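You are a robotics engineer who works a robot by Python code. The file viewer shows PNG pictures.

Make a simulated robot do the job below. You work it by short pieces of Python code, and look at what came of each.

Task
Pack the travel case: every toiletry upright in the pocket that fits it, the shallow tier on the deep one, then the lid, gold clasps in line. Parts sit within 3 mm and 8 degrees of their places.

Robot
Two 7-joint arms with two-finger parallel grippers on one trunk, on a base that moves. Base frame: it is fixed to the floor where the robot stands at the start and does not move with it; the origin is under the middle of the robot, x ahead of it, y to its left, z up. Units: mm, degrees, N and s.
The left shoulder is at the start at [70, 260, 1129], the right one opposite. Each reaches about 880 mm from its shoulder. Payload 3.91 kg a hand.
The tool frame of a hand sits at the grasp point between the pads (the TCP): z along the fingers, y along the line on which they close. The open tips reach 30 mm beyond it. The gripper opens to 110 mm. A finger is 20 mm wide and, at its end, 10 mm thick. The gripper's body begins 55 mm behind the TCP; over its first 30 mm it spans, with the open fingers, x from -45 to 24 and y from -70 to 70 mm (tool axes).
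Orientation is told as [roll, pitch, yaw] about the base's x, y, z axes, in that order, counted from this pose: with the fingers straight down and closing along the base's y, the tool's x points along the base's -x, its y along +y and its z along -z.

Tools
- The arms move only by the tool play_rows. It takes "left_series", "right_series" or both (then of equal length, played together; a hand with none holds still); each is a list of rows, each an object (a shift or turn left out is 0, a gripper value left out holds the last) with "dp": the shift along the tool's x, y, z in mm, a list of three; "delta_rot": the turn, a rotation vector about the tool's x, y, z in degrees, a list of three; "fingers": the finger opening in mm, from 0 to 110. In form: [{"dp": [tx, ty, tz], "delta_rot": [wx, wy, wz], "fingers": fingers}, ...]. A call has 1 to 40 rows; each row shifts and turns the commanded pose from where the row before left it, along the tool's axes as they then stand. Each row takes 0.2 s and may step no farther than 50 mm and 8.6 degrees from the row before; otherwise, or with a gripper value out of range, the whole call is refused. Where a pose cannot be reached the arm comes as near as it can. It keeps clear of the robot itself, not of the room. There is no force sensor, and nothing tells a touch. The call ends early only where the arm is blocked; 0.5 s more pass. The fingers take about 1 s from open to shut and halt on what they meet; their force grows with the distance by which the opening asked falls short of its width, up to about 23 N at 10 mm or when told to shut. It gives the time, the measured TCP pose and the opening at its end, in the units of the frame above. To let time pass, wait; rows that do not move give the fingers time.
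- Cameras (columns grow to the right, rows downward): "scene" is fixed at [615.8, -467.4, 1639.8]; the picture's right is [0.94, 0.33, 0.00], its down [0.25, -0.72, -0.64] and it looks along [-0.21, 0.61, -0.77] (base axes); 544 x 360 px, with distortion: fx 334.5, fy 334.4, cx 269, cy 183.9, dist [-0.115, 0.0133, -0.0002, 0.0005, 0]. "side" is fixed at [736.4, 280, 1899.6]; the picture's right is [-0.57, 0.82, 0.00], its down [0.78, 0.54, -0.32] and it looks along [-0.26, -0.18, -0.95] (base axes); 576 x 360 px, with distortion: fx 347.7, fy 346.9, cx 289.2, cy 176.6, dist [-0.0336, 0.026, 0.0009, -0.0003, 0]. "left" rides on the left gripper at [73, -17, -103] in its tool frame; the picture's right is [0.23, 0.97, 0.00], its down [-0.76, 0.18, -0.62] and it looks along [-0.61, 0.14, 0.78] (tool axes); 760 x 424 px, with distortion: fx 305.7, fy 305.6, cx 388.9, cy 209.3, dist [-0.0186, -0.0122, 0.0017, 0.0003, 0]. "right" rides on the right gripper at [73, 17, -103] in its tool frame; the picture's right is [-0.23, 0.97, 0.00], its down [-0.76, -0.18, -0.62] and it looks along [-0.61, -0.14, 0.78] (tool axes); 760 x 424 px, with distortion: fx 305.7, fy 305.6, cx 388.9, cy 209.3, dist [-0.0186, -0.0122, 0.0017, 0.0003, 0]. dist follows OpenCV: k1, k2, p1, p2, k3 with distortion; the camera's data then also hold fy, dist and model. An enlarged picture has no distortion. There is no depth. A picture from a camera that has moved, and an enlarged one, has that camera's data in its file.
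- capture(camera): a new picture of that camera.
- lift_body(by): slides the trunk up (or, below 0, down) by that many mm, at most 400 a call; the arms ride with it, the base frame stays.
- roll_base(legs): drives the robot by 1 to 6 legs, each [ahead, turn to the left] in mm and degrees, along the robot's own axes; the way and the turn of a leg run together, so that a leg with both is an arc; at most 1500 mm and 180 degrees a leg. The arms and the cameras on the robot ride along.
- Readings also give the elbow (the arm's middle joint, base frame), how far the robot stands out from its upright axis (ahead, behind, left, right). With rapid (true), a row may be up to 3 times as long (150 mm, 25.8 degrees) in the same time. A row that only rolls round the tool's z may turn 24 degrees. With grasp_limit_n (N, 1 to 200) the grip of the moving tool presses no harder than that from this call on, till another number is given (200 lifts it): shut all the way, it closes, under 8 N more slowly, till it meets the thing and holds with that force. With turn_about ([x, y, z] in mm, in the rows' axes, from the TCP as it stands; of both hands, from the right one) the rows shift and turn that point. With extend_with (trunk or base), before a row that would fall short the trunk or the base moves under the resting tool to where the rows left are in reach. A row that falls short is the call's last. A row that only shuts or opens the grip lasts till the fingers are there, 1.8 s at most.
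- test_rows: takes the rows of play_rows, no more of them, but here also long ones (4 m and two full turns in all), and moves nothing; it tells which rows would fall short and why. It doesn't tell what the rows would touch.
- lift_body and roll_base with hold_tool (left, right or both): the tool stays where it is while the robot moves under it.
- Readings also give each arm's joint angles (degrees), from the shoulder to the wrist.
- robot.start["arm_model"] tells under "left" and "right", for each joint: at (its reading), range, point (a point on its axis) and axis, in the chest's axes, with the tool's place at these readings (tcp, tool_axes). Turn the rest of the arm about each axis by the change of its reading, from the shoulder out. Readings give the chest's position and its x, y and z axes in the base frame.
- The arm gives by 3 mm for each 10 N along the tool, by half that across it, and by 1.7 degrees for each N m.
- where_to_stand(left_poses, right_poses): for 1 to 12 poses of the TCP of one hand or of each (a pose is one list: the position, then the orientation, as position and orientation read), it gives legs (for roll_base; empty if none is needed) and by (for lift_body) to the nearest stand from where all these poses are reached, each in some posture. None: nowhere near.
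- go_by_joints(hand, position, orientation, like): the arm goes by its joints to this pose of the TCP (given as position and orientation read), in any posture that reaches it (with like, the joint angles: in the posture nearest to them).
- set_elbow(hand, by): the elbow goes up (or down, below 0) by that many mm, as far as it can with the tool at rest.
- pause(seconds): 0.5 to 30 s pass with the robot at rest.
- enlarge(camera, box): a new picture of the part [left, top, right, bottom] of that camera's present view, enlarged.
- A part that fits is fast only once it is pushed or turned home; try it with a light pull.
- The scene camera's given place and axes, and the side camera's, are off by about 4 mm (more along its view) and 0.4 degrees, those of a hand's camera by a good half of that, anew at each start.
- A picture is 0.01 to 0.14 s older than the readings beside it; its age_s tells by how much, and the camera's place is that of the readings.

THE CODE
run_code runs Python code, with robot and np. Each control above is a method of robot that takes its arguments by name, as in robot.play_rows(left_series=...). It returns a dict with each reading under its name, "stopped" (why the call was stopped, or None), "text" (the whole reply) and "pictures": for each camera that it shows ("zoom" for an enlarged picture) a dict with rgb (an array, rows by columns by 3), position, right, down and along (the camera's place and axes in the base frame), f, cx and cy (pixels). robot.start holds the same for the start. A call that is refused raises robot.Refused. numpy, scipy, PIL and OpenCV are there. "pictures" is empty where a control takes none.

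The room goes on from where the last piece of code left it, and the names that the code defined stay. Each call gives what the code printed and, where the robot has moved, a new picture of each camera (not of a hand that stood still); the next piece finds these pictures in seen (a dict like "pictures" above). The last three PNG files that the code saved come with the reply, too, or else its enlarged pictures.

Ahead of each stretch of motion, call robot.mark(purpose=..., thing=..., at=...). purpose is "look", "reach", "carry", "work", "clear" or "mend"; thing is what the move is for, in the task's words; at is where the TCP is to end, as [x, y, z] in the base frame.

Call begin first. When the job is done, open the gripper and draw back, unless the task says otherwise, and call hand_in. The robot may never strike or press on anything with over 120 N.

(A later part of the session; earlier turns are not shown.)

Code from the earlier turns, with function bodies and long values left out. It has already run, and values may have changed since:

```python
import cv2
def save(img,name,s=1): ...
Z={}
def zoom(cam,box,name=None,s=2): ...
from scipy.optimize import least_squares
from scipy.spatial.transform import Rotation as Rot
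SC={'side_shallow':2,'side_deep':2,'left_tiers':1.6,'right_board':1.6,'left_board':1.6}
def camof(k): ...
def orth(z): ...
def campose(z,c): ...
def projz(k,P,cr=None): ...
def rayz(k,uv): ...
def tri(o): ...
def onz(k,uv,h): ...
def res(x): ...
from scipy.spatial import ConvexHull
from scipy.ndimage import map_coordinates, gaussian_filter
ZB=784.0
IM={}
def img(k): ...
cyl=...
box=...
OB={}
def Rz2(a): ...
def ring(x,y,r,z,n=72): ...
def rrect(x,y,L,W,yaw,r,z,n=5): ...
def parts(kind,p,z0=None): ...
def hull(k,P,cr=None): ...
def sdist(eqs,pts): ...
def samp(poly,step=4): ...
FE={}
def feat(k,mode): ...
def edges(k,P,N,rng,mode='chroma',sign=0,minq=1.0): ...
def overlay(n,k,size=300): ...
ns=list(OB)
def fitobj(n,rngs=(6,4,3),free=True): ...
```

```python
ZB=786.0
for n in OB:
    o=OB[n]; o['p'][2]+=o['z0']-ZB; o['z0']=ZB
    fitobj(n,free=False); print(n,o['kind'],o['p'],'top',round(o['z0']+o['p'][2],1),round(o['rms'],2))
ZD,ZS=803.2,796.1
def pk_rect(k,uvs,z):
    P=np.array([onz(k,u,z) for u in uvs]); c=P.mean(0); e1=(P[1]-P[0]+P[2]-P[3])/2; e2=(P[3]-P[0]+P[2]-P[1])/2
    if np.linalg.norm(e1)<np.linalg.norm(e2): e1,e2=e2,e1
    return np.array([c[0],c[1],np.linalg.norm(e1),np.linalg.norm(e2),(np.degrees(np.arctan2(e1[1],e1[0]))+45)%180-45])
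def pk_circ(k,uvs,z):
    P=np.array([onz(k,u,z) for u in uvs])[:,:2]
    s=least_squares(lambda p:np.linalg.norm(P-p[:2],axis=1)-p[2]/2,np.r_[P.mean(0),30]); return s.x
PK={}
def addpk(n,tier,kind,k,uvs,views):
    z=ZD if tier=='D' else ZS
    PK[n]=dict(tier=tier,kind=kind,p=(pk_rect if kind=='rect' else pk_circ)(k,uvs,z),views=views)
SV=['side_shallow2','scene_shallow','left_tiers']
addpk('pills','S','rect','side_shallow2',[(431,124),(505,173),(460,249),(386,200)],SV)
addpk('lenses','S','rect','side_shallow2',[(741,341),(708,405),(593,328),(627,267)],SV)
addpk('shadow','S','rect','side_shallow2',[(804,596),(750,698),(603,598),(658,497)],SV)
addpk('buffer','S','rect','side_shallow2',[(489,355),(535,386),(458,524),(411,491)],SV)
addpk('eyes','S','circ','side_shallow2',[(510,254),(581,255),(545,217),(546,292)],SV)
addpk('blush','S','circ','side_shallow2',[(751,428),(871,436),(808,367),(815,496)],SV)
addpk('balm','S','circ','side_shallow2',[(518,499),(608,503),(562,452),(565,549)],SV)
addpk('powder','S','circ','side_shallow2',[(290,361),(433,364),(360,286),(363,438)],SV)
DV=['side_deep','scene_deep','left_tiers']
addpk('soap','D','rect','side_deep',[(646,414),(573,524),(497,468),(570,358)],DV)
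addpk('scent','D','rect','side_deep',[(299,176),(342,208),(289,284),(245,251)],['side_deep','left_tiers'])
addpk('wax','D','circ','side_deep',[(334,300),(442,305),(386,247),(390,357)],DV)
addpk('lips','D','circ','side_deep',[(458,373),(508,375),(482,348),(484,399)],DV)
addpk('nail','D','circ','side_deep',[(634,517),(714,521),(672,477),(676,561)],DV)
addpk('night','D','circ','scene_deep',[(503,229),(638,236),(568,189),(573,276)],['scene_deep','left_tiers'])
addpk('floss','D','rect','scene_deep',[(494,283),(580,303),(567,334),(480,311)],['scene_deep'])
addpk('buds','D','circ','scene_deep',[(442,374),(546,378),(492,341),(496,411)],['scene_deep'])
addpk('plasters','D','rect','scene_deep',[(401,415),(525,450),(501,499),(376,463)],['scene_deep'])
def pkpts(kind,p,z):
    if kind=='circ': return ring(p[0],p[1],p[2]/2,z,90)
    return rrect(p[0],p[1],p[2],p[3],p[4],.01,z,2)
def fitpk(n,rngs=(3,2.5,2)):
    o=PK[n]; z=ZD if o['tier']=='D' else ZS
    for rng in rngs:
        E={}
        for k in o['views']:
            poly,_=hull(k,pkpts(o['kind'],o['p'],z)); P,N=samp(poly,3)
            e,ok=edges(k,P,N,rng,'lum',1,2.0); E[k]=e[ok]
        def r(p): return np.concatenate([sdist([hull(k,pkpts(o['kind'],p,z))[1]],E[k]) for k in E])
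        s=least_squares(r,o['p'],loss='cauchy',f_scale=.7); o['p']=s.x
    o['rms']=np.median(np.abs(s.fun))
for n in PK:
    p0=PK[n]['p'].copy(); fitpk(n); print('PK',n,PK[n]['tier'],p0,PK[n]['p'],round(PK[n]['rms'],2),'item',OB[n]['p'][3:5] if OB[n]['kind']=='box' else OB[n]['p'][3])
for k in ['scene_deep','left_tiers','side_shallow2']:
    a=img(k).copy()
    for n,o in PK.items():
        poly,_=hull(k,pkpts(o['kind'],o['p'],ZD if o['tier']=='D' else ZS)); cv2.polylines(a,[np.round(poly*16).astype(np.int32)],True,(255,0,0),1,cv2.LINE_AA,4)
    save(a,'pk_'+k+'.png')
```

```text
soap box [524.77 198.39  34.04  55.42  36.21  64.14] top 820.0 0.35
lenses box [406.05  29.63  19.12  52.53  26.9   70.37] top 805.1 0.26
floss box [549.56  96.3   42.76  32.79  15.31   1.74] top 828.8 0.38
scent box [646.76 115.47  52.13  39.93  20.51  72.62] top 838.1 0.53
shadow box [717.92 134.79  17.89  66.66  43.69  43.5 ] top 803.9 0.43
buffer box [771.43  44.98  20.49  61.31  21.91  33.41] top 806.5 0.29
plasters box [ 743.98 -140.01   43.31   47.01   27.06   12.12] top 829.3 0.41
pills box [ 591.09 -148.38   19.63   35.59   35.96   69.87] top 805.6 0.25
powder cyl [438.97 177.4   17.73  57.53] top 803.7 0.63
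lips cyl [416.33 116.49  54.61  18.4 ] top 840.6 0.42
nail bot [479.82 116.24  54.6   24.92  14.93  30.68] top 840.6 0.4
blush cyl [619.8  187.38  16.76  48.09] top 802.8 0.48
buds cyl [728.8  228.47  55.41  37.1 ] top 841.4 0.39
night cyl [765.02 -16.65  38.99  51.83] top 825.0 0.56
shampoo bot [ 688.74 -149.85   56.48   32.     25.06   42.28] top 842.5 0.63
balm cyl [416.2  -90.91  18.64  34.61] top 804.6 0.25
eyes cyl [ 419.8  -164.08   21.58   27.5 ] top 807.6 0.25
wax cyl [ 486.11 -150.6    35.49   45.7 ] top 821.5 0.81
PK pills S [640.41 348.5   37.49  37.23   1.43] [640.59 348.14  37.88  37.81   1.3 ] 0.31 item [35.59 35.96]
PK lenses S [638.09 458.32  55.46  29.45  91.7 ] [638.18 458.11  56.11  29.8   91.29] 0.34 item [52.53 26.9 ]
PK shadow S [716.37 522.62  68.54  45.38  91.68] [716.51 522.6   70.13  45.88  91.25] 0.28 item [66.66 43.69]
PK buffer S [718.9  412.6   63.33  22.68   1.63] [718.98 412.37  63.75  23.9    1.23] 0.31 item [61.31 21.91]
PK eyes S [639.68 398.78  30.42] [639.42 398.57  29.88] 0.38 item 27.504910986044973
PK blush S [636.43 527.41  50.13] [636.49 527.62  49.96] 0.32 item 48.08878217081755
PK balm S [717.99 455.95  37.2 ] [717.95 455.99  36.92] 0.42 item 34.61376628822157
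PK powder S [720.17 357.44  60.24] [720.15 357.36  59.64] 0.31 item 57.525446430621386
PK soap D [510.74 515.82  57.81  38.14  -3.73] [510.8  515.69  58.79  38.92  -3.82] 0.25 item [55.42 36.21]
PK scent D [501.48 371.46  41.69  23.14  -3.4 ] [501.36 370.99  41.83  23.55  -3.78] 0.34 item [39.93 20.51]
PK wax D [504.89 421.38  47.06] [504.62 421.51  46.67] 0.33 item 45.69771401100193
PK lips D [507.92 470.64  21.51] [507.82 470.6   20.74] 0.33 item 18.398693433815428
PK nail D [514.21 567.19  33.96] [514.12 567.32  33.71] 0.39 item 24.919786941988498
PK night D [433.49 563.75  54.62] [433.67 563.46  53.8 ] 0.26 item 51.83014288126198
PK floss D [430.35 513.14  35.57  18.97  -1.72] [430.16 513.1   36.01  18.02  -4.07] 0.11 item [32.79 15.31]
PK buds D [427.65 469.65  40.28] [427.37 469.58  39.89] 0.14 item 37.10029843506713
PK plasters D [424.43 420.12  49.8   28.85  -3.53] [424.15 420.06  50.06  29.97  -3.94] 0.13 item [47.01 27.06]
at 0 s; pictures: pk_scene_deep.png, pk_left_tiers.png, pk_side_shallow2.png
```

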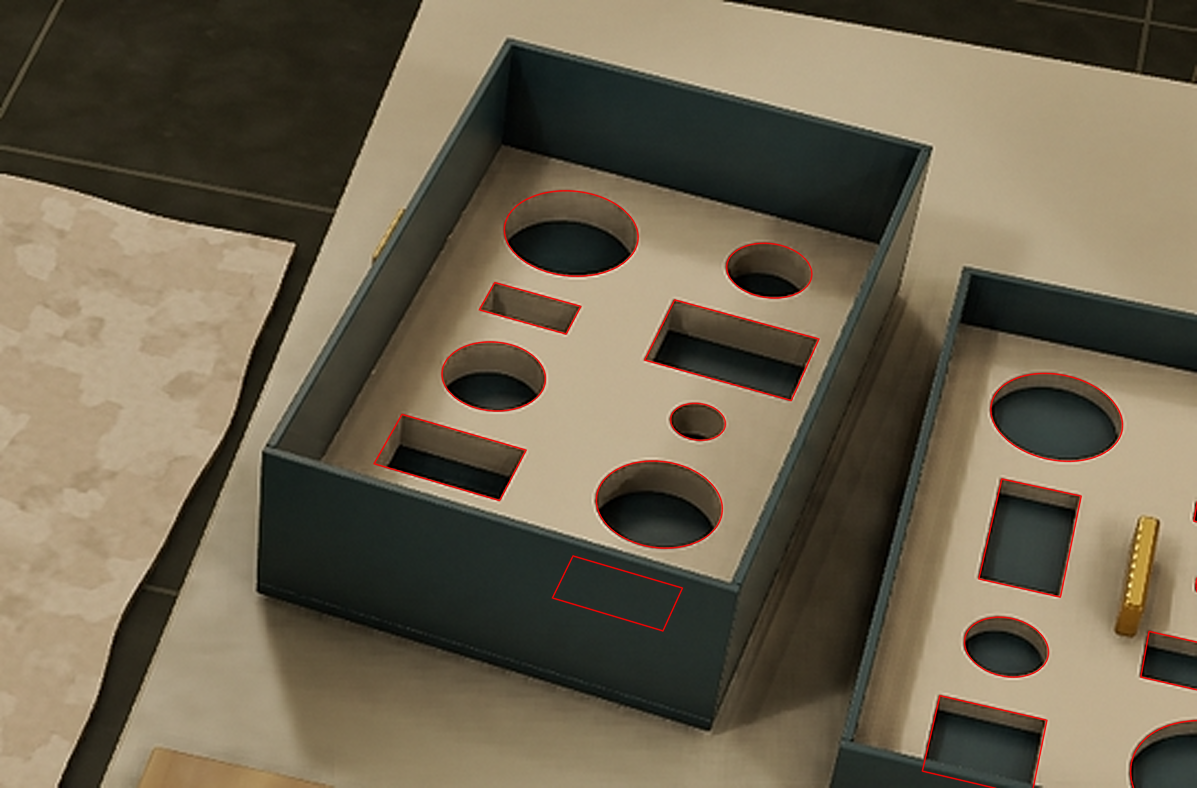

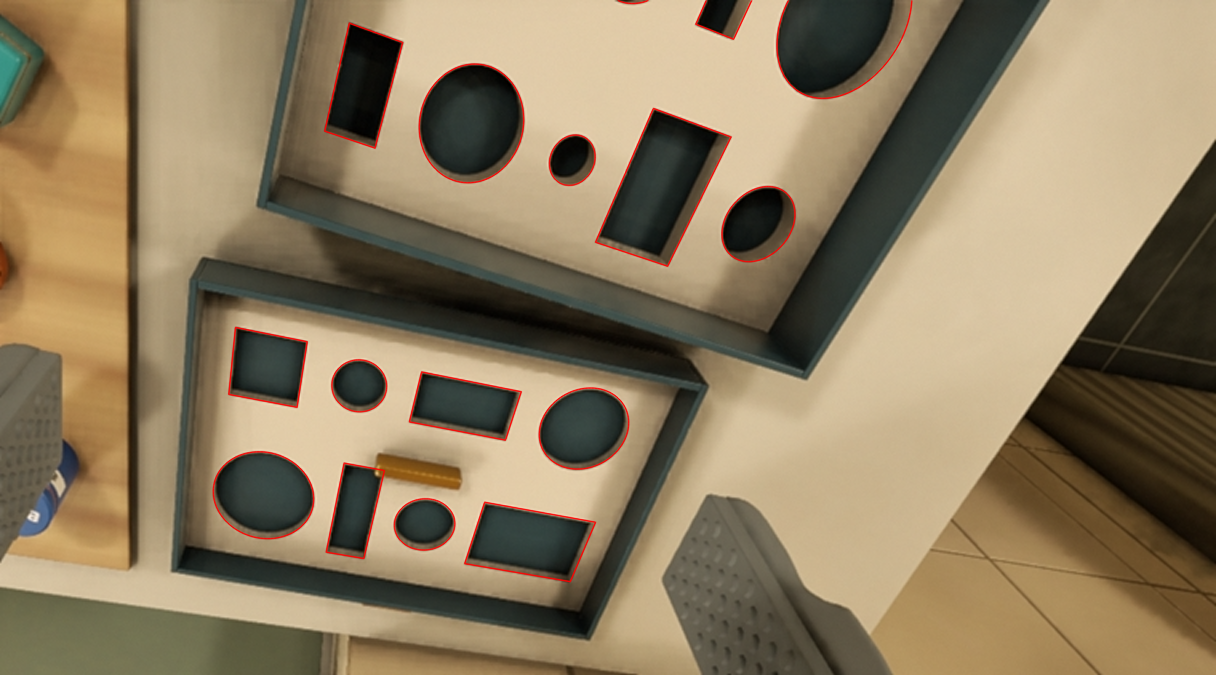

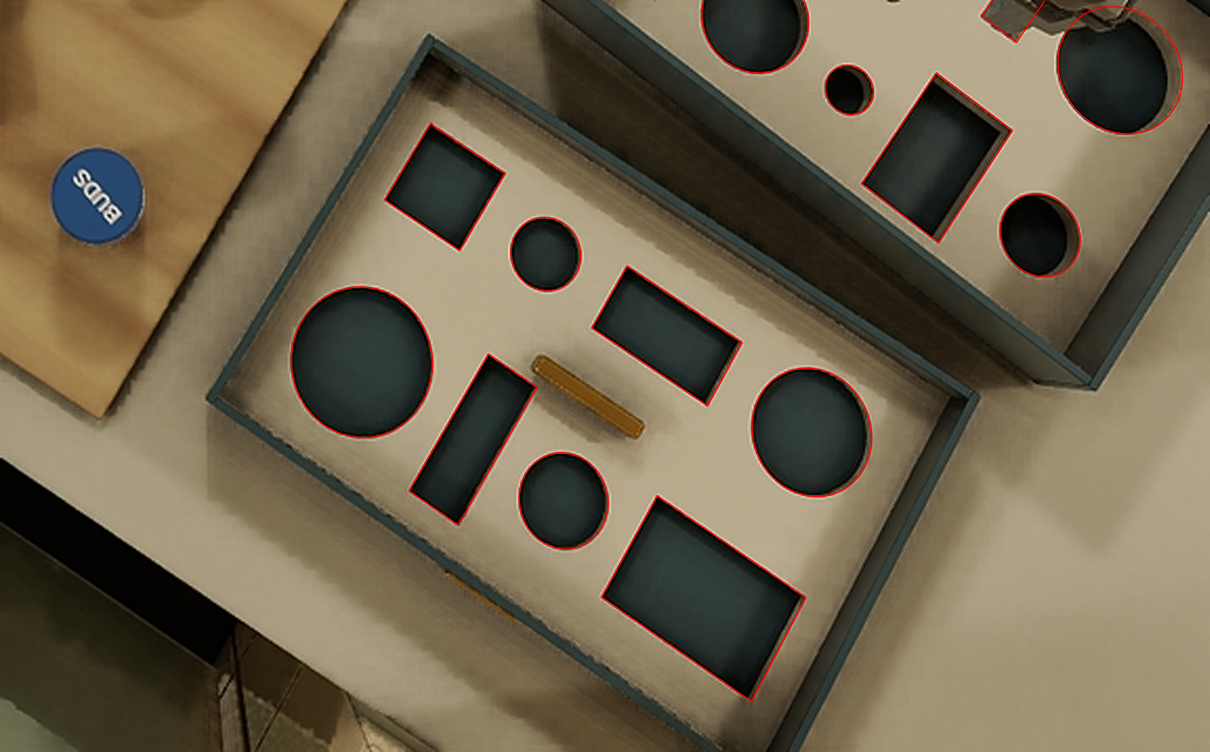

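```python
PK['shampoo']=PK.pop('nail')
poses=[[744,-140,850,0,0,12],[420,-164,830,0,0,0],[406,30,825,0,0,-20],[416,116,850,0,0,0],[771,45,825,0,0,33],[716,523,830,0,0,-89],[720,357,830,0,0,0],[514,567,860,0,0,0],[434,563,850,0,0,0],[744,-140,930,0,0,12],[678,442,930,0,0,-89],[729,228,860,0,0,0]]
try:
    r=robot.where_to_stand(left_poses=poses); print(r['text'])
except Exception as e: print(e)
AM=robot.start['arm_model']['left']
q0=np.array(AM['at']); QR=np.array(AM['range']); PTS=np.array(AM['point']); AX=np.array(AM['axis']); AX/=np.linalg.norm(AX,axis=1)[:,None]
T0=np.array(AM['tcp']); u,s_,vt=np.linalg.svd(np.array(AM['tool_axes']).T); R0=u@vt
def fk(q):
    R=np.eye(3); t=np.zeros(3); ps=[];ax=[]
    for i in range(7):
        p=R@PTS[i]+t; a=R@AX[i]; ps.append(p); ax.append(a)
        Ri=Rot.from_rotvec(a*np.radians(q[i]-q0[i])).as_matrix()
        R=Ri@R; t=Ri@(t-p)+p
    return R@T0+t,R@R0,np.array(ps),np.array(ax)
RD=np.diag([-1.,1,-1])
def Rtool(yaw,roll=0,pitch=0): return Rot.from_euler('xyz',[roll,pitch,yaw],degrees=True).as_matrix()@RD
def ik(p,R,q,iters=60,null=0.0):
    q=q.copy()
    for it in range(iters):
        t,Rc,ps,ax=fk(q); e=np.r_[(p-t)/200,Rot.from_matrix(R@Rc.T).as_rotvec()]
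        J=np.vstack([np.cross(ax,t-ps).T/200,ax.T]); free=np.ones(7,bool)
        for _ in range(3):
            Jf=J*free; Ji=Jf.T@np.linalg.inv(Jf@Jf.T+1e-3*np.eye(6)); dq=Ji@e
            if null and it<iters-10:
                m=(q-QR.mean(1))/(np.diff(QR)[:,0]/2); g=-null*m**5*free; dq+=(np.eye(7)-Ji@Jf)@g
            dq=np.degrees(dq); dq*=min(1,15/max(np.abs(dq).max(),1e-9))
            bad=((q+dq>QR[:,1])|(q+dq<QR[:,0]))&free
            if not bad.any(): break
            free&=~bad
        q=np.clip(q+dq,QR[:,0],QR[:,1])
        if not null and np.linalg.norm(e)<1e-3: break
    t,Rc,ps,ax=fk(q)
    return q,np.linalg.norm(p-t),np.degrees(np.linalg.norm(Rot.from_matrix(R@Rc.T).as_rotvec())),ps
def tochest(p,yaw,st):
    x,y,h,z=st; return np.r_[Rz2(-h)@(np.array(p[:2])-[x,y]),p[2]-z],Rtool(yaw-h)
for st in [(0,0,-30,1129),(0,0,-40,1129),(30,0,-35,1129),(30,0,-35,1030)]:
    print(st)
    for P in poses:
        p,R=tochest(P[:3],P[5],st); q,ep,er,ps=ik(p,R,q0,40,.1)
        print('  ',P,np.round(q),round(ep,1),round(er,1),'elbow',np.round(np.r_[Rz2(st[2])@ps[3][:2]+st[:2],ps[3][2]+st[3]]))
```

```text
legs: None
by: None
(0, 0, -30, 1129)
   [744, -140, 850, 0, 0, 12] [-61. 147.  42.  90. -44.  14. 168.] 123.7 28.2 elbow [ 544.  206. 1268.]
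   [420, -164, 830, 0, 0, 0] [-57. 147.  64. 109. -76.  35. 157.] 247.7 36.8 elbow [ 529.  206. 1301.]
   [406, 30, 825, 0, 0, -20] [-62. 141.  14. 143. -13. -24. 157.] 38.1 21.5 elbow [ 547.  251. 1245.]
   [416, 116, 850, 0, 0, 0] [-47. 139. -12. 137.  -1.  -5. 157.] 57.9 23.3 elbow [ 514.  298. 1296.]
   [771, 45, 825, 0, 0, 33] [-66. 147.  28.  62. -52.  46. 157.] 97.6 28.2 elbow [ 554.  206. 1238.]
   [716, 523, 830, 0, 0, -89] [-58. 115.  -3.  53. -37.  44.  31.] 0.0 0.0 elbow [ 492.  414. 1185.]
   [720, 357, 830, 0, 0, 0] [-56. 119.  15.  76. -50.  25. 133.] 0.0 0.0 elbow [ 505.  387. 1211.]
   [514, 567, 860, 0, 0, 0] [ 34. 115. -73.  94. -53.  18. 108.] 0.0 0.0 elbow [ 307.  532. 1246.]
   [434, 563, 850, 0, 0, 0] [ 46. 124. -88. 107. -49.  12. 108.] 0.0 0.0 elbow [ 242.  544. 1257.]
   [744, -140, 930, 0, 0, 12] [-63. 147.  52.  81. -51.  23. 171.] 83.0 23.0 elbow [ 546.  202. 1263.]
   [678, 442, 930, 0, 0, -89] [-23. 117.  -9.  79. -60.  30.  32.] 0.0 0.0 elbow [ 441.  438. 1270.]
   [729, 228, 860, 0, 0, 0] [-59. 129.  26.  81. -54.  24. 147.] 0.0 0.0 elbow [ 530.  324. 1233.]
(0, 0, -40, 1129)
   [744, -140, 850, 0, 0, 12] [-66. 145.  48.  75. -66.  23. 157.] 89.1 23.1 elbow [ 580.  111. 1243.]
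   [420, -164, 830, 0, 0, 0] [-66. 147.   6. 143.  24. -39. 157.] 77.2 42.2 elbow [ 585.  118. 1230.]
   [406, 30, 825, 0, 0, -20] [-57. 145.  -7. 140.   2. -14. 157.] 47.4 18.9 elbow [ 573.  145. 1272.]
   [416, 116, 850, 0, 0, 0] [-50. 147. -34. 136.  16.   2. 163.] 63.6 20.1 elbow [ 555.  163. 1309.]
   [771, 45, 825, 0, 0, 33] [-62. 130.  31.  67. -59.  34. 157.] 87.9 23.1 elbow [ 582.  215. 1227.]
   [716, 523, 830, 0, 0, -89] [-25. 101. -24.  49. -54.  38.  13.] 0.0 0.0 elbow [ 500.  409. 1168.]
   [720, 357, 830, 0, 0, 0] [-22. 102.  -8.  78. -62.  17. 124.] 0.0 0.0 elbow [ 503.  402. 1188.]
   [514, 567, 860, 0, 0, 0] [ 52. 125. -95.  91. -52.  20. 102.] 0.0 0.0 elbow [ 313.  503. 1247.]
   [434, 563, 850, 0, 0, 0] [  60.  135. -102.  103.  -52.   13.  100.] 0.0 0.0 elbow [ 240.  515. 1247.]
   [744, -140, 930, 0, 0, 12] [-66. 146.  52.  64. -72.  32. 157.] 51.6 15.4 elbow [ 578.  102. 1247.]
   [678, 442, 930, 0, 0, -89] [  9. 116. -45.  82. -58.  30.  29.] 0.0 0.0 elbow [ 444.  423. 1278.]
   [729, 228, 860, 0, 0, 0] [-42. 113.  13.  88. -60.  18. 144.] 0.0 0.0 elbow [ 539.  338. 1225.]
(30, 0, -35, 1129)
   [744, -140, 850, 0, 0, 12] [-64. 146.  39.  76. -44.  34. 157.] 96.8 30.6 elbow [ 597.  160. 1248.]
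   [420, -164, 830, 0, 0, 0] [-66. 147.  13. 142.  17. -33. 157.] 94.0 44.9 elbow [ 602.  162. 1232.]
   [406, 30, 825, 0, 0, -20] [-63. 137.  14. 139. -15. -13. 157.] 57.5 22.9 elbow [ 598.  229. 1229.]
   [416, 116, 850, 0, 0, 0] [-48. 141. -11. 137.  -7.   3. 172.] 66.6 20.4 elbow [ 570.  234. 1300.]
   [771, 45, 825, 0, 0, 33] [-62. 140.  25.  67. -54.  44. 157.] 96.7 28.3 elbow [ 597.  205. 1244.]
   [716, 523, 830, 0, 0, -89] [-25. 101. -13.  58. -61.  28.  12.] 0.0 0.0 elbow [ 494.  448. 1173.]
   [720, 357, 830, 0, 0, 0] [-34. 105.   5.  85. -61.  15. 129.] 0.0 0.0 elbow [ 513.  424. 1196.]
   [514, 567, 860, 0, 0, 0] [ 48. 124. -89.  98. -51.  17. 105.] 0.0 0.0 elbow [ 314.  523. 1254.]
   [434, 563, 850, 0, 0, 0] [ 57. 133. -99. 109. -51.  11. 102.] 0.0 0.0 elbow [ 243.  531. 1254.]
   [744, -140, 930, 0, 0, 12] [-65. 147.  56.  71. -68.  30. 157.] 69.7 21.4 elbow [ 595.  149. 1252.]
   [678, 442, 930, 0, 0, -89] [  4. 116. -36.  89. -59.  27.  33.] 0.0 0.0 elbow [ 448.  449. 1282.]
   [729, 228, 860, 0, 0, 0] [-47. 118.  19.  94. -57.  17. 150.] 0.0 0.0 elbow [ 554.  352. 1236.]
(30, 0, -35, 1030)
   [744, -140, 850, 0, 0, 12] [-65. 147.  59.  70. -71.  29. 157.] 65.1 20.3 elbow [ 594.  149. 1155.]
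   [420, -164, 830, 0, 0, 0] [-66. 147.  67. 105. -66.  35. 157.] 127.1 46.5 elbow [ 594.  145. 1154.]
   [406, 30, 825, 0, 0, -20] [-36. 141.   1. 144. -13.   5. 157.] 66.5 26.5 elbow [ 534.  257. 1250.]
   [416, 116, 850, 0, 0, 0] [-22. 145. -28. 136.  -7.  27. 157.] 92.3 29.2 elbow [ 479.  281. 1302.]
   [771, 45, 825, 0, 0, 33] [-64. 142.  44.  65. -76.  34. 172.] 26.2 8.9 elbow [ 597.  185. 1147.]
   [716, 523, 830, 0, 0, -89] [-13. 113. -30.  63. -60.  39.  16.] 0.0 0.0 elbow [ 485.  433. 1152.]
   [720, 357, 830, 0, 0, 0] [-16. 115.  -9.  88. -64.  25. 130.] 0.0 0.0 elbow [ 494.  414. 1169.]
   [514, 567, 860, 0, 0, 0] [ 41. 132. -75.  98. -60.  26. 103.] 0.0 0.0 elbow [ 292.  503. 1209.]
   [434, 563, 850, 0, 0, 0] [ 51. 141. -83. 110. -61.  21. 102.] 0.0 0.0 elbow [ 216.  509. 1206.]
   [744, -140, 930, 0, 0, 12] [-63. 147.  72.  73. -84.  22. 172.] 48.7 10.9 elbow [ 588.  151. 1172.]
   [678, 442, 930, 0, 0, -89] [  2. 127. -34.  86. -61.  39.  30.] 0.0 0.0 elbow [ 430.  417. 1247.]
   [729, 228, 860, 0, 0, 0] [-32. 123.  14.  94. -65.  26. 148.] 0.0 0.0 elbow [ 529.  351. 1194.]
at 0 s; pictures: scene, side
```

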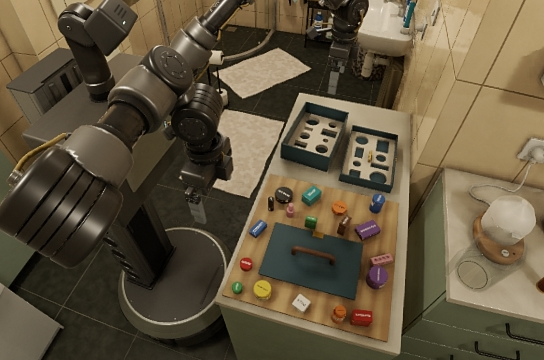

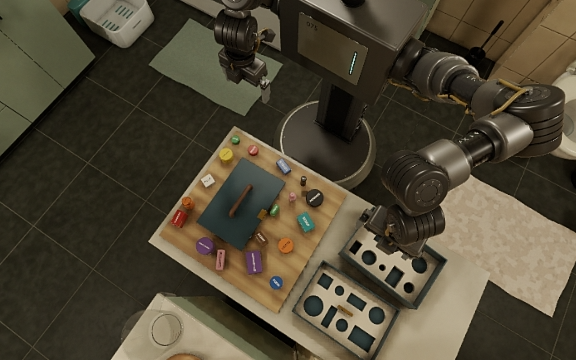

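```python
save(robot.start['pictures']['scene']['rgb'],'s0.png',2.4)
save(robot.start['pictures']['side']['rgb'],'s1.png',2.4)
zoom('left',[200,90,620,330],'left_fing',1.6);SC['left_fing']=1.6
```

```text
at 0 s; pictures: s0.png, s1.png, left_fing.png
```

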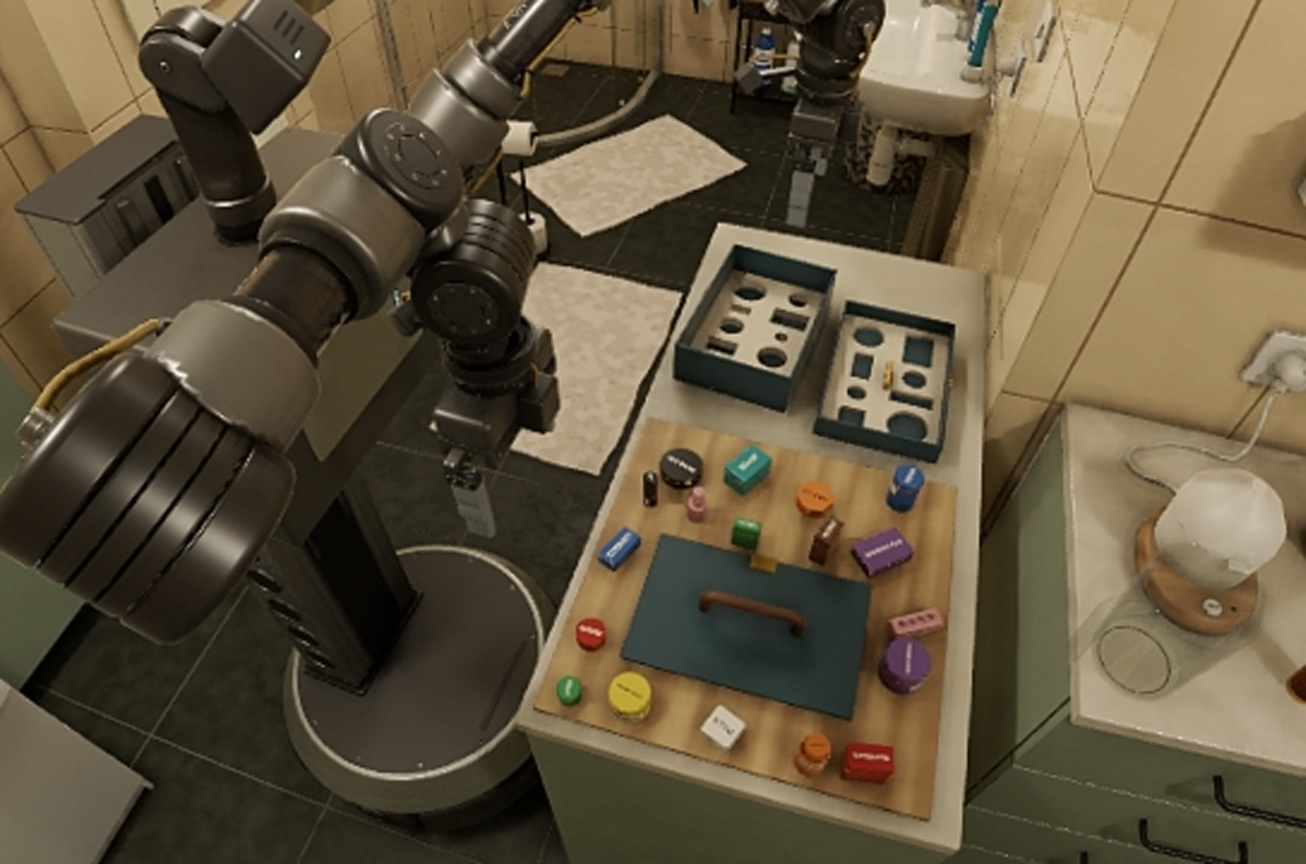

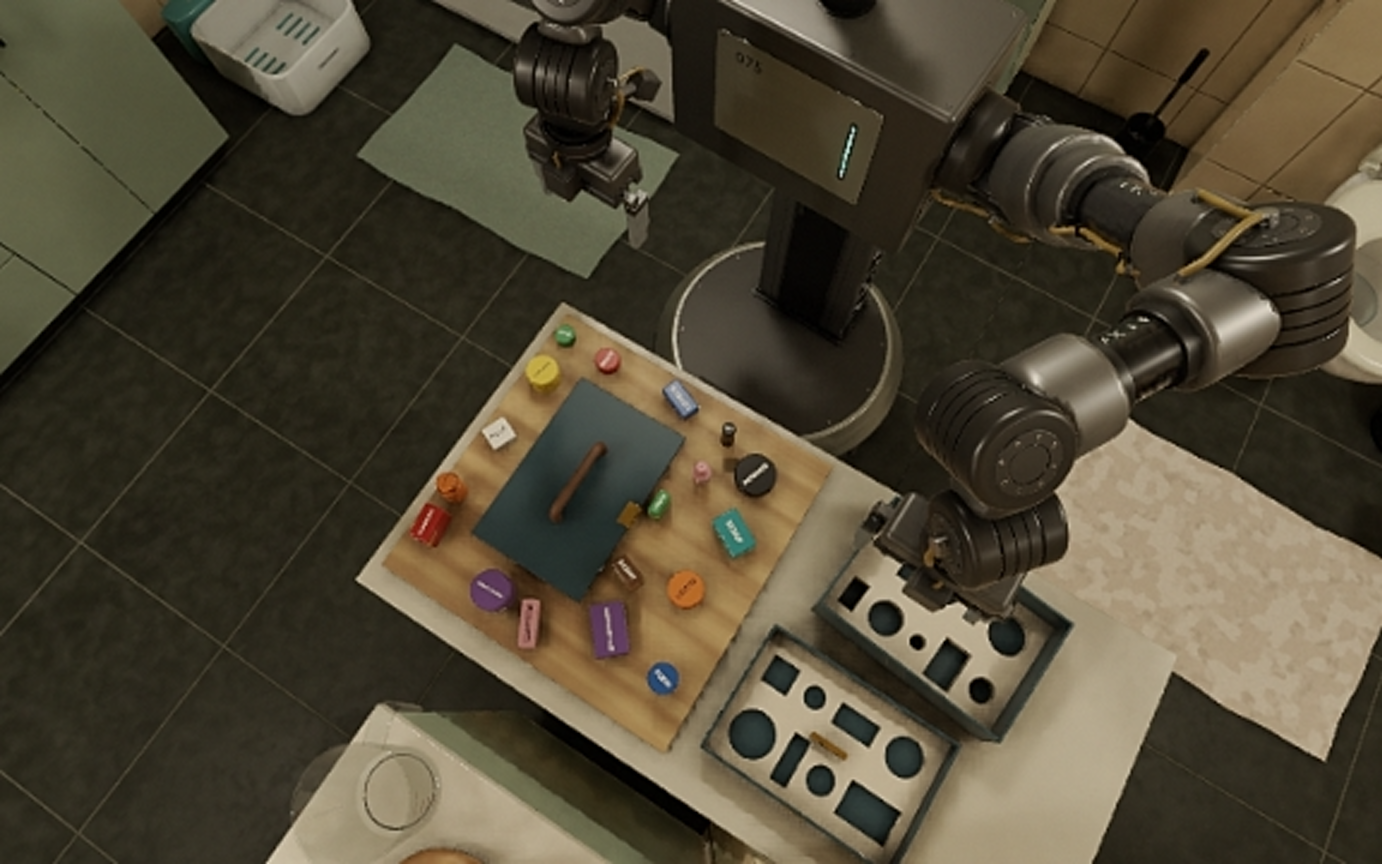

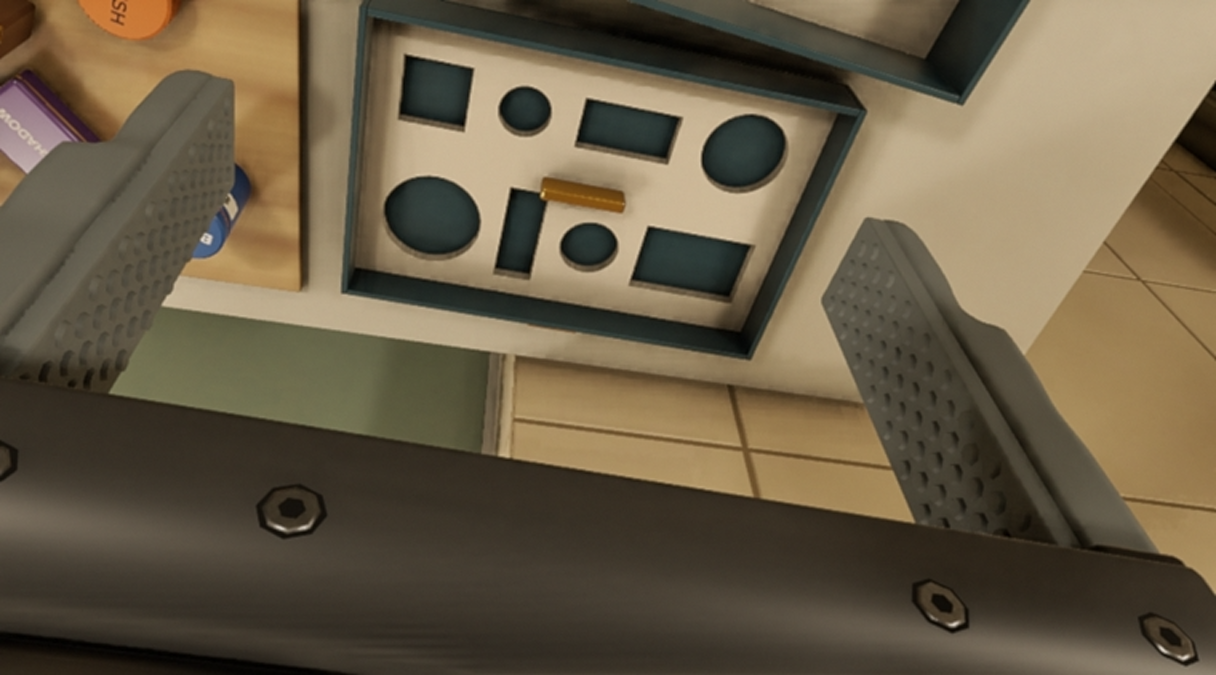

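```python
from scipy.optimize import minimize
QRs=QR.copy()
def rod(a,t):
    K=np.array([[0,-a[2],a[1]],[a[2],0,-a[0]],[-a[1],a[0],0]]); return np.eye(3)+np.sin(t)*K+(1-np.cos(t))*K@K
def fk(q):
    R=np.eye(3); t=np.zeros(3); ps=np.zeros((7,3));ax=np.zeros((7,3)); d=np.radians(q-q0)
    for i in range(7):
        p=R@PTS[i]+t; a=R@AX[i]; ps[i]=p; ax[i]=a
        Ri=rod(a,d[i]); R=Ri@R; t=Ri@(t-p)+p
    return R@T0+t,R@R0,ps,ax
def bestmargin(p,seed):
    # tool down, yaw free; maximise min margin over j1..j6
    def con(x):
        t,R,ps,ax=fk(np.r_[x[:6]*50,0]); return np.r_[(t-p)/100,R[0,2],R[1,2]]
    def ine(x): return np.r_[x[:6]*50-QR[:6,0]-x[6]*50,QR[:6,1]-x[:6]*50-x[6]*50]/50
    s=minimize(lambda x:-x[6],np.r_[seed[:6]/50,0],jac=lambda x:np.r_[np.zeros(6),-1],constraints=[{'type':'eq','fun':con},{'type':'ineq','fun':ine}],method='SLSQP',options={'maxiter':40,'ftol':1e-4})
    ok=np.abs(con(s.x)).max()<1e-2
    return (s.x[6]*50 if ok else -99),s.x[:6]*50
T={'plast':[744,-140,845],'eyes':[420,-164,828],'lens':[406,30,825],'lips':[416,116,850],'powd':[439,177,825],'buff':[771,45,825],'pShad':[716,523,830],'pSham':[514,567,860],'pNight':[434,563,850],'pNail':[421,378,850],'plastUp':[744,-140,920],'pShadUp':[716,523,920],'lensUp':[406,30,920]}
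sA=np.array([-20,120,0,90,-55,20,0.]); sB=np.array([140,30,-120,90,-55,20,0.]); sC=np.array([140,30,120,90,-55,20,0.])
import time; t0=time.time()
print(list(T))
for st in [(0,0,0,1129),(0,0,-20,1129),(0,0,-35,1129),(0,0,-50,1129),(0,0,-35,1030),(0,0,-50,1030),(0,0,-35,1200),(0,0,-50,1200)]:
    for nm,sd in (('A',sA),('B',sB),('C',sC)):
        print(st,nm,[int(bestmargin(tochest(P,0,st)[0],sd)[0]) for P in T.values()])
print(time.time()-t0)
```

```text
['plast', 'eyes', 'lens', 'lips', 'powd', 'buff', 'pShad', 'pSham', 'pNight', 'pNail', 'plastUp', 'pShadUp', 'lensUp']
(0, 0, 0, 1129) A [-99, -139, -28, -15, -40, -99, -99, 11, 21, 12, -99, -99, -27]
(0, 0, 0, 1129) B [-99, -2, 23, 21, 23, -99, -99, 14, 12, 17, -99, -99, 25]
(0, 0, 0, 1129) C [-99, -99, -636, -99, -105, -99, -99, 25, -2227, -225, -99, -99, -99]
(0, 0, -20, 1129) A [-99, -33, -11, 0, 5, -25, -4, 34, 32, 7, -1109904965, 9, -7]
(0, 0, -20, 1129) B [-99, 19, 10, 2, 5, 0, 2, 34, -629, -234, -261722, -10, 6]
(0, 0, -20, 1129) C [-99, -119, -99, -111, -143, -1542, -99, 34, 36, -264, -758302225785717, -99, -98]
(0, 0, -35, 1129) A [-20, -17, -32, -8, -3, -2, 21, 27, 24, 5, -20, 32, -7]
(0, 0, -35, 1129) B [15, 25, -2, -10, -9, 18, 2, -99, -6083, -98, 11, -99, -6]
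(0, 0, -35, 1129) C [-193, -95, -111, -8, -496, 22, 25, 36, 34, 5, -99, 33, -321]
(0, 0, -50, 1129) A [1, -34, -20, -21, -1046, 12, 43, 21, 14, 9, 5, 35, -17]
(0, 0, -50, 1129) B [17, 13, -30, -63, -83, 15, -2709, -99, -282, -118, 13, -89, -19]
(0, 0, -50, 1129) C [23, -99, -125, -2139, -8, -99, 27, 16, 12, 9, 22, 11, -361]
(0, 0, -35, 1030) A [-21, -15, -7, -11, -8, 3, 32, 19, 11, 3, -25, 25, -4]
(0, 0, -35, 1030) B [10, 24, -6, -13, -12, 12, -3, -162, -103, -96, -4, -147, -4]
(0, 0, -35, 1030) C [-99, -108558, -310, -120, -2233, 21, 34, 28, 27, 3, 6, 27, -135]
(0, 0, -50, 1030) A [6, 0, -17, -19, -13, 23, 34, 6, 12, -4, 4, 29, -15]
(0, 0, -50, 1030) B [11, 9, -19, -27, -78, 6, -89, -3530, -544, -636, 6, -99, -16]
(0, 0, -50, 1030) C [22, -107, -4666, -20, -13, 29, 8, 8, 5, 7, 21, -5, -21]
(0, 0, -35, 1200) A [-22, -20, -42, -52, 1, -10, -44, 33, 32, 10, -20, 25, -73]
(0, 0, -35, 1200) B [17, 24, -803, -175, -96, 22, -1235, -171, -68, -103, 15, 0, -4]
(0, 0, -35, 1200) C [-99, -53484605, -114, -365, 2, 22, 8, 41, 40, 11, -99, 27, -112]
(0, 0, -50, 1200) A [-5, -11, -40, -11, -91, 0, 48, 26, 19, 14, 1, 41, -74]
(0, 0, -50, 1200) B [22, 19, -88, -71, -92, 22, -211, -99, -246, -119, 17, -6824, -56]
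(0, 0, -50, 1200) C [23, -108, -99, -541, -147, -141, 35, 23, 18, -662, 23, 24, -194]
29.21224331855774
at 0 s; pictures: none, as the robot has not moved
```

```python
def fkb(Q):
    N=len(Q); R=np.tile(np.eye(3),(N,1,1)); t=np.zeros((N,3)); ps=np.zeros((N,7,3)); ax=np.zeros((N,7,3)); d=np.radians(Q-q0)
    for i in range(7):
        a=AX[i]; K=np.array([[0,-a[2],a[1]],[a[2],0,-a[0]],[-a[1],a[0],0]])
        ps[:,i]=R@PTS[i]+t; ax[:,i]=R@a
        Ri=np.eye(3)+np.sin(d[:,i])[:,None,None]*K+(1-np.cos(d[:,i]))[:,None,None]*(K@K)
        t=t+np.einsum('nij,nj->ni',R,PTS[i]-Ri@PTS[i]); R=R@Ri
    return R@T0+t,R@R0,ps,ax
rng=np.random.default_rng(0)
def sols(p,N=150):
    Q=rng.uniform(QR[:,0],QR[:,1],(N,7)); Q[:,6]=0; Q[:,4]=rng.uniform(-84,20,N); Q[:,5]=rng.uniform(-50,60,N)
    for it in range(25):
        t,R,ps,ax=fkb(Q); zc=R[:,:,2]; e=np.c_[(p-t)/250,np.array([0,0,-1])-zc]
        J=np.concatenate([np.cross(ax,t[:,None]-ps)/250,np.cross(ax,zc[:,None])],2)[:,:6].transpose(0,2,1)
        dq=np.einsum('nji,nj->ni',J,np.linalg.solve(J@J.transpose(0,2,1)+2e-3*np.eye(6),e[...,None])[...,0]); dq=np.degrees(dq)
        dq*=np.minimum(1,35/np.maximum(np.abs(dq).max(1),1e-9))[:,None]; Q[:,:6]=np.clip(Q[:,:6]+dq,QR[:6,0],QR[:6,1])
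    ok=np.linalg.norm(e,axis=1)<4e-3
    Q=Q[ok]; m=np.minimum(Q-QR[:,0],QR[:,1]-Q)[:,:6].min(1)
    return Q,m,ps[ok],R[ok]
t0=time.time()
print(list(T))
for st in [(0,0,0,1129),(0,0,-15,1129),(0,0,-25,1129),(0,0,-35,1129),(0,0,-45,1129),(0,0,-55,1129),(0,0,-25,1050),(0,0,-45,1050),(0,0,-25,1220),(0,0,-45,1220)]:
    A=[];B=[]
    for P in T.values():
        Q,m,ps,R=sols(tochest(P,0,st)[0]); a=Q[:,1]>90
        A.append(int(m[a].max()) if a.any() else -1); B.append(int(m[~a].max()) if (~a).any() else -1)
    print(st,'A',A,'B',B)
print(time.time()-t0)
print(robot.test_rows(left_series=[{'dp':[0,-200,250]},{'dp':[100,-100,50]},{'dp':[0,-100,0]},{'dp':[0,-100,0]}])['text'])
```

```text
['plast', 'eyes', 'lens', 'lips', 'powd', 'buff', 'pShad', 'pSham', 'pNight', 'pNail', 'plastUp', 'pShadUp', 'lensUp']
(0, 0, 0, 1129) A [-1, -1, -1, -1, -1, -1, -1, 11, 21, 11, -1, -1, -1] B [-1, -1, 22, 21, 23, -1, -1, 21, 28, 17, -1, -1, 24]
(0, 0, -15, 1129) A [-1, -1, -1, -1, 1, -1, -1, 28, 34, 10, -1, 3, -1] B [-1, 13, 15, 6, 9, 20, 16, 28, 34, 10, -1, 7, 11]
(0, 0, -25, 1129) A [-1, -1, -1, -1, 1, -1, 1, 33, 29, 6, -1, 16, -1] B [19, 23, 5, -1, 1, 16, 16, 37, 36, 6, 12, 18, 2]
(0, 0, -35, 1129) A [-1, -1, -1, -1, -1, -1, 21, 27, 24, 5, -1, 30, -1] B [16, 25, -1, -1, -1, 22, 24, 35, 33, 5, 11, 28, -1]
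(0, 0, -45, 1129) A [-1, -1, -1, -1, -1, 7, 44, 32, 24, 7, -1, 35, -1] B [17, 18, -1, -1, -1, 22, 38, 22, 22, 7, 19, 25, -1]
(0, 0, -55, 1129) A [6, -1, -1, -1, -1, 21, 31, 14, 8, 12, 12, 34, -1] B [21, 8, -1, -1, -1, 26, 9, -1, -1, 12, 24, -1, -1]
(0, 0, -25, 1050) A [-1, -1, -1, -1, -1, -1, 14, 26, 22, 4, -1, 17, 0] B [11, 24, 2, -1, -1, 14, 22, 32, 33, 4, 4, 22, 3]
(0, 0, -45, 1050) A [-1, -1, -1, -1, -1, 15, 36, 25, 19, 5, -1, 29, -1] B [14, 14, -1, -1, -1, 25, 25, 14, 15, 5, 14, 13, -1]
(0, 0, -25, 1220) A [-1, -1, -1, -1, -1, -1, -1, 43, 38, 14, -1, 1, -1] B [-1, 21, 15, 6, 10, 26, 26, 27, 28, 14, 19, 16, 5]
(0, 0, -45, 1220) A [-1, -1, -1, -1, 2, -1, 22, 37, 30, 15, -1, 44, -1] B [22, 23, 0, -1, 2, 24, 37, 33, 29, 15, 18, 38, -1]
8.4790678024292
left hand would fall short: row 1, 2, 3, 4 (row 1: joint 1, 2 at its end (1 is at the shoulder); short by 101.0 mm and 0.0 degrees; the last pose is in reach with the trunk moved by 100.0 mm; with extend_with the robot looks for a place from which the rows are in reach)
at 0 s; pictures: scene, side
```

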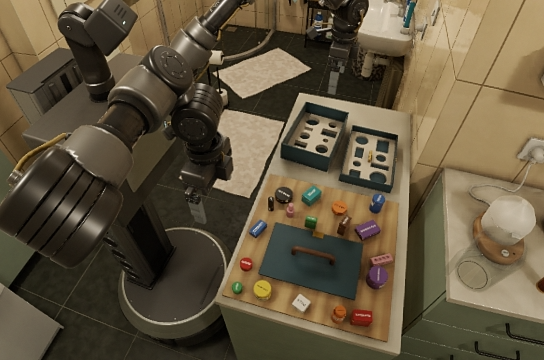

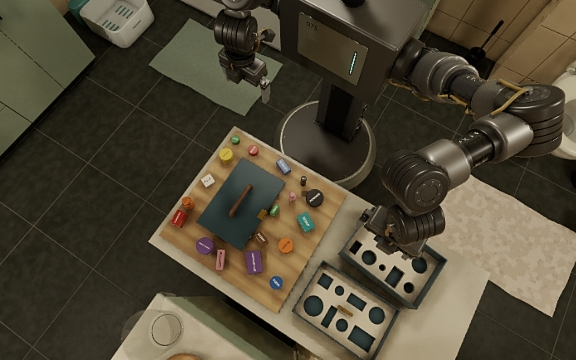

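```python
print(list(T))
for h in (-24,-28,-32,-36):
  for z in (1170,1200,1230,1260):
    st=(0,0,h,z); B=[]
    for P in T.values():
        Q,m,ps,R=sols(tochest(P,0,st)[0],200); a=Q[:,1]>95
        B.append(int(m[~a].max()) if (~a).any() else -1)
    print(st,'B',B)
st=(0,0,-30,1210)
for n,P in T.items():
    Q,m,ps,R=sols(tochest(P,0,st)[0],400); a=Q[:,1]<95
    if not a.any(): print(n,None); continue
    i=np.argmax(np.where(a,m,-1)); y=np.degrees(np.arctan2(-R[i][0,1],R[i][1,1]))+st[2]
    print(n,np.round(Q[i][:6]),'m',round(m[i]),'yaw at j7=0',round(y),'elbow(chest)',np.round(ps[i][3]),'j5pt',np.round(ps[i][4]))
```

```text
['plast', 'eyes', 'lens', 'lips', 'powd', 'buff', 'pShad', 'pSham', 'pNight', 'pNail', 'plastUp', 'pShadUp', 'lensUp']
(0, 0, -24, 1170) B [17, 22, 10, 1, 5, 18, 18, 31, 36, 9, 17, 18, 3]
(0, 0, -24, 1200) B [-1, 21, 13, 4, 9, 25, 24, 30, 32, 12, 18, 17, 5]
(0, 0, -24, 1230) B [-1, 21, 17, 8, 12, 25, 27, 27, 28, 15, 18, 14, 7]
(0, 0, -24, 1260) B [-1, 21, 21, 12, 17, 28, 28, 21, 24, 19, 16, 19, 9]
(0, 0, -28, 1170) B [22, 25, 6, -1, 3, 19, 17, 36, 38, 8, 11, 22, 0]
(0, 0, -28, 1200) B [22, 25, 10, 1, 6, 20, 21, 32, 36, 11, 17, 21, 1]
(0, 0, -28, 1230) B [22, 25, 14, 5, 10, 23, 25, 27, 31, 14, 20, 19, 3]
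(0, 0, -28, 1260) B [8, 24, 18, 9, 14, 29, 27, 24, 26, 16, 23, 16, 6]
(0, 0, -32, 1170) B [18, 25, 3, -1, 1, 19, 17, 41, 39, 8, 7, 26, -1]
(0, 0, -32, 1200) B [22, 25, 7, -1, 4, 21, 22, 36, 41, 10, 7, 23, -1]
(0, 0, -32, 1230) B [26, 24, 10, 2, 8, 23, 26, 31, 36, 14, 18, 20, 0]
(0, 0, -32, 1260) B [26, 25, 15, 6, 12, 25, 28, 26, 34, 18, 22, 17, 3]
(0, 0, -36, 1170) B [17, 24, 0, -1, -1, 20, 18, 39, 36, 8, 14, 30, -1]
(0, 0, -36, 1200) B [18, 24, 3, -1, 2, 22, 22, 39, 37, 11, 14, 25, -1]
(0, 0, -36, 1230) B [24, 24, 7, 0, 6, 24, 26, 37, 42, 14, 16, 24, -1]
(0, 0, -36, 1260) B [28, 24, 12, 4, 10, 25, 28, 33, 39, 17, 16, 17, 0]
plast [ 63.   3.   2.  27. -40. -90.] m 25 yaw at j7=0 -66 elbow(chest) [ 420.  282. -145.] j5pt [ 652.  296. -175.]
eyes [  93.    5. -121.  103.  -59.   -4.] m 25 yaw at j7=0 144 elbow(chest) [449. 268.   6.] j5pt [ 451.   67. -115.]
lens [  97.   25. -137.  134.  -51.  -24.] m 10 yaw at j7=0 142 elbow(chest) [422. 399.  22.] j5pt [ 367.  225. -124.]
lips [103. -14. 144. 142.  44. -27.] m 2 yaw at j7=0 -190 elbow(chest) [437. 185.  61.] j5pt [ 336.  321. -101.]
powd [ 98.  -1. 139. 137.  47. -27.] m 7 yaw at j7=0 -179 elbow(chest) [448. 271.  30.] j5pt [ 322.  391. -126.]
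buff [  87.   27. -124.   43.  -62.   23.] m 22 yaw at j7=0 -143 elbow(chest) [417. 410. -35.] j5pt [ 633.  396. -124.]
pShad [ 45.  47.  37.  28.  58. -89.] m 26 yaw at j7=0 85 elbow(chest) [ 263.  548. -156.] j5pt [ 391.  741. -189.]
pSham [110.  54. 114.  89.  49.  12.] m 33 yaw at j7=0 -155 elbow(chest) [261. 583.  57.] j5pt [152. 734. -84.]
pNight [129.  61. 109. 103.  34.   8.] m 38 yaw at j7=0 -136 elbow(chest) [201. 604.  93.] j5pt [ 91. 695. -93.]
pNail [ 90.  30. 115. 132.  71. -17.] m 12 yaw at j7=0 -141 elbow(chest) [385. 472. -13.] j5pt [184. 558. -96.]
plastUp [  69.   -5.  -11.   26.   58. -100.] m 15 yaw at j7=0 20 elbow(chest) [ 433.  224. -104.] j5pt [ 665.  193. -113.]
pShadUp [104.  53. 125.  44.  61.  38.] m 22 yaw at j7=0 -195 elbow(chest) [273. 579.  32.] j5pt [313. 799. -39.]
lensUp [ 119.   20. -144.  143.  -42.  -13.] m 1 yaw at j7=0 136 elbow(chest) [400. 372. 151.] j5pt [353. 225. -24.]
at 0 s; pictures: none, as the robot has not moved
```

```python
xs=np.arange(700,99,-75); ys=np.arange(900,-201,-75)
t0=time.time()
for dz in (-380,-290):
    M={f:np.full((len(xs),len(ys)),-1) for f in ('B-','B+','A')}
    for i,x in enumerate(xs):
        for j,y in enumerate(ys):
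            r=np.hypot(x-70,y-260)
            if r>760 or r<200: continue
            Q,m,ps,R=sols(np.array([x,y,dz]),160); ok=ps[:,3,2]>dz+200
            for f,s in (('B-',(Q[:,1]<90)&(Q[:,2]<0)),('B+',(Q[:,1]<90)&(Q[:,2]>0)),('A',Q[:,1]>90)):
                if (s&ok).any(): M[f][i,j]=m[s&ok].max()
    for f in M:
        print(dz,f); print('    ',' '.join('%4d'%y for y in ys))
        for x,row in zip(xs,M[f]): print('%4d'%x,' '.join('%4d'%v if v>=0 else '   .' for v in row))
print(time.time()-t0)
```

```text
-380 B-
      900  825  750  675  600  525  450  375  300  225  150   75    0  -75 -150
 700    .    .    .    .    .    .    .    0   22   23   19   11    .    .    .
 625    .    .    .    .    .   18   19   23   22   22   22   19    6    .    .
 550    .    .    .    3   22   22   23   21   23   24   24   21   16    3    .
 475    .    .    5   23   22   22   21   23   23   24   24   24   19    9    .
 400    .    .   23   22   21   21   17   22   19   21   23   23   18    9    .
 325    .   23   21   19   19   18   18   11    7    7   10   17   15    7    .
 250    1   24    .    .    .    .    7    0    .    .    0    7    8    1    .
 175   18    .    .    .    .    .    .    .    .    .    .    .    .    .    .
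 100   31    .    .    .    .    .    .    .    .    .    .    .    .    .    .
-380 B+
      900  825  750  675  600  525  450  375  300  225  150   75    0  -75 -150
 700    .    .    .    .    .    .   22   25   25   24    8    .    .    .    .
 625    .    .    .    .   24   22   18   15    9    3    .    .    .    .    .
 550    .    .    .   25   21   22   21   10    6    .    .    .    .    .    .
 475    .    .   22   20   24   25   18   11    0    .    .    .    .    .    .
 400    .   25   19   15   22   18   19   11    1    .    .    .    .    .    .
 325    .   23   24   25   24   24   18   11    0    .    .    .    .    .    .
 250    8   19   24   27   25   18    8    0    .    .    .    .    .    .    .
 175   25   21   26   27   25   12    1    .    .    .    .    .    .    .    .
 100   25   32   33   34   22    9    .    .    .    .    .    .    .    .    .
-380 A
      900  825  750  675  600  525  450  375  300  225  150   75    0  -75 -150
 700    .    .    .    .    .    .    .    .    .    .    .    .    .    .    .
 625    .    .    .    .    .    .    .    .    .    .    .    .    .    .    .
 550    .    .    .    .    .    .    .    .    .    .    .    .    .    .    .
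 475    .    .    .    .    .    0    0    .    .    .    .    .    .    .    .
 400    .    .    .    4    7    6    3    0    .    .    .    .    .    .    .
 325    .    .   11   22   23   15    6    0    .    .    .    .    .    .    .
 250    .   11   44   43   31   18    8    .    .    .    .    .    .    .    .
 175    .   47   43   40   25   12    1    .    .    .    .    .    .    .    .
 100    8   44   38   35   22    9    .    .    .    .    .    .    .    .    .
-290 B-
      900  825  750  675  600  525  450  375  300  225  150   75    0  -75 -150
 700    .    .    .    .    .    .    0    1   12   13   12   12    2    .    .
 625    .    .    .    .    0   14   15   19   20   19   21   20    8    .    .
 550    .    .    .    6   15   17   18   18   20   22   23   24   17    6    .
 475    .    .    4   13   13   15   12   18   20   22   24   24   20   10    .
 400    .    .   11    9    9   11   14   16   13   13   16   23   19   10    0
 325    .   10    3    .    .    3    8    2    .    .    2    9   16    7    .
 250    .    0    .    .    .    .    .    .    .    .    .    .    8    1    .
 175    2    .    .    .    .    .    .    .    .    .    .    .    .    .    .
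 100   11    .    .    .    .    .    .    .    .    .    .    .    .    .    .
-290 B+
      900  825  750  675  600  525  450  375  300  225  150   75    0  -75 -150
 700    .    .    .    .    .    9   19    2   12   12    2    0    .    .    .
 625    .    .    .    .   12   18   17   15    8    2    .    .    .    .    .
 550    .    .    .   11   21   23   20   10    5    .    .    .    .    .    .
 475    .    .   11   23   26   26   18   10    1    .    .    .    .    .    .
 400    .    3   24   22   29   26   17   11    3    .    .    .    .    .    .
 325    .   18   28   29   25   20   10    2    .    .    .    .    .    .    .
 250   18   31   32   33   24   10    0    .    .    .    .    .    .    .    .
 175   24   38   36   33   18    4    .    .    .    .    .    .    .    .    .
 100   30   32   37   31   14    1    .    .    .    .    .    .    .    .    .
-290 A
      900  825  750  675  600  525  450  375  300  225  150   75    0  -75 -150
 700    .    .    .    .    .    .    .    .    .    .    .    .    .    .    .
 625    .    .    .    .    .    .    .    .    .    .    .    .    .    .    .
 550    .    .    .    .    3    5    3    1    .    .    .    .    .    .    .
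 475    .    .    .    9   13   13   11    6    1    .    .    .    .    .    .
 400    .    .   14   24   26   24   17   11    4    .    .    .    .    .    .
 325    .   16   35   30   32   20   10    3    .    .    .    .    .    .    .
 250    3   39   35   34   24   10    0    .    .    .    .    .    .    .    .
 175   32   38   33   31   18    4    .    .    .    .    .    .    .    .    .
 100   44   35   28   23   15    1    .    .    .    .    .    .    .    .    .
12.024840354919434
at 0 s; pictures: none, as the robot has not moved
```

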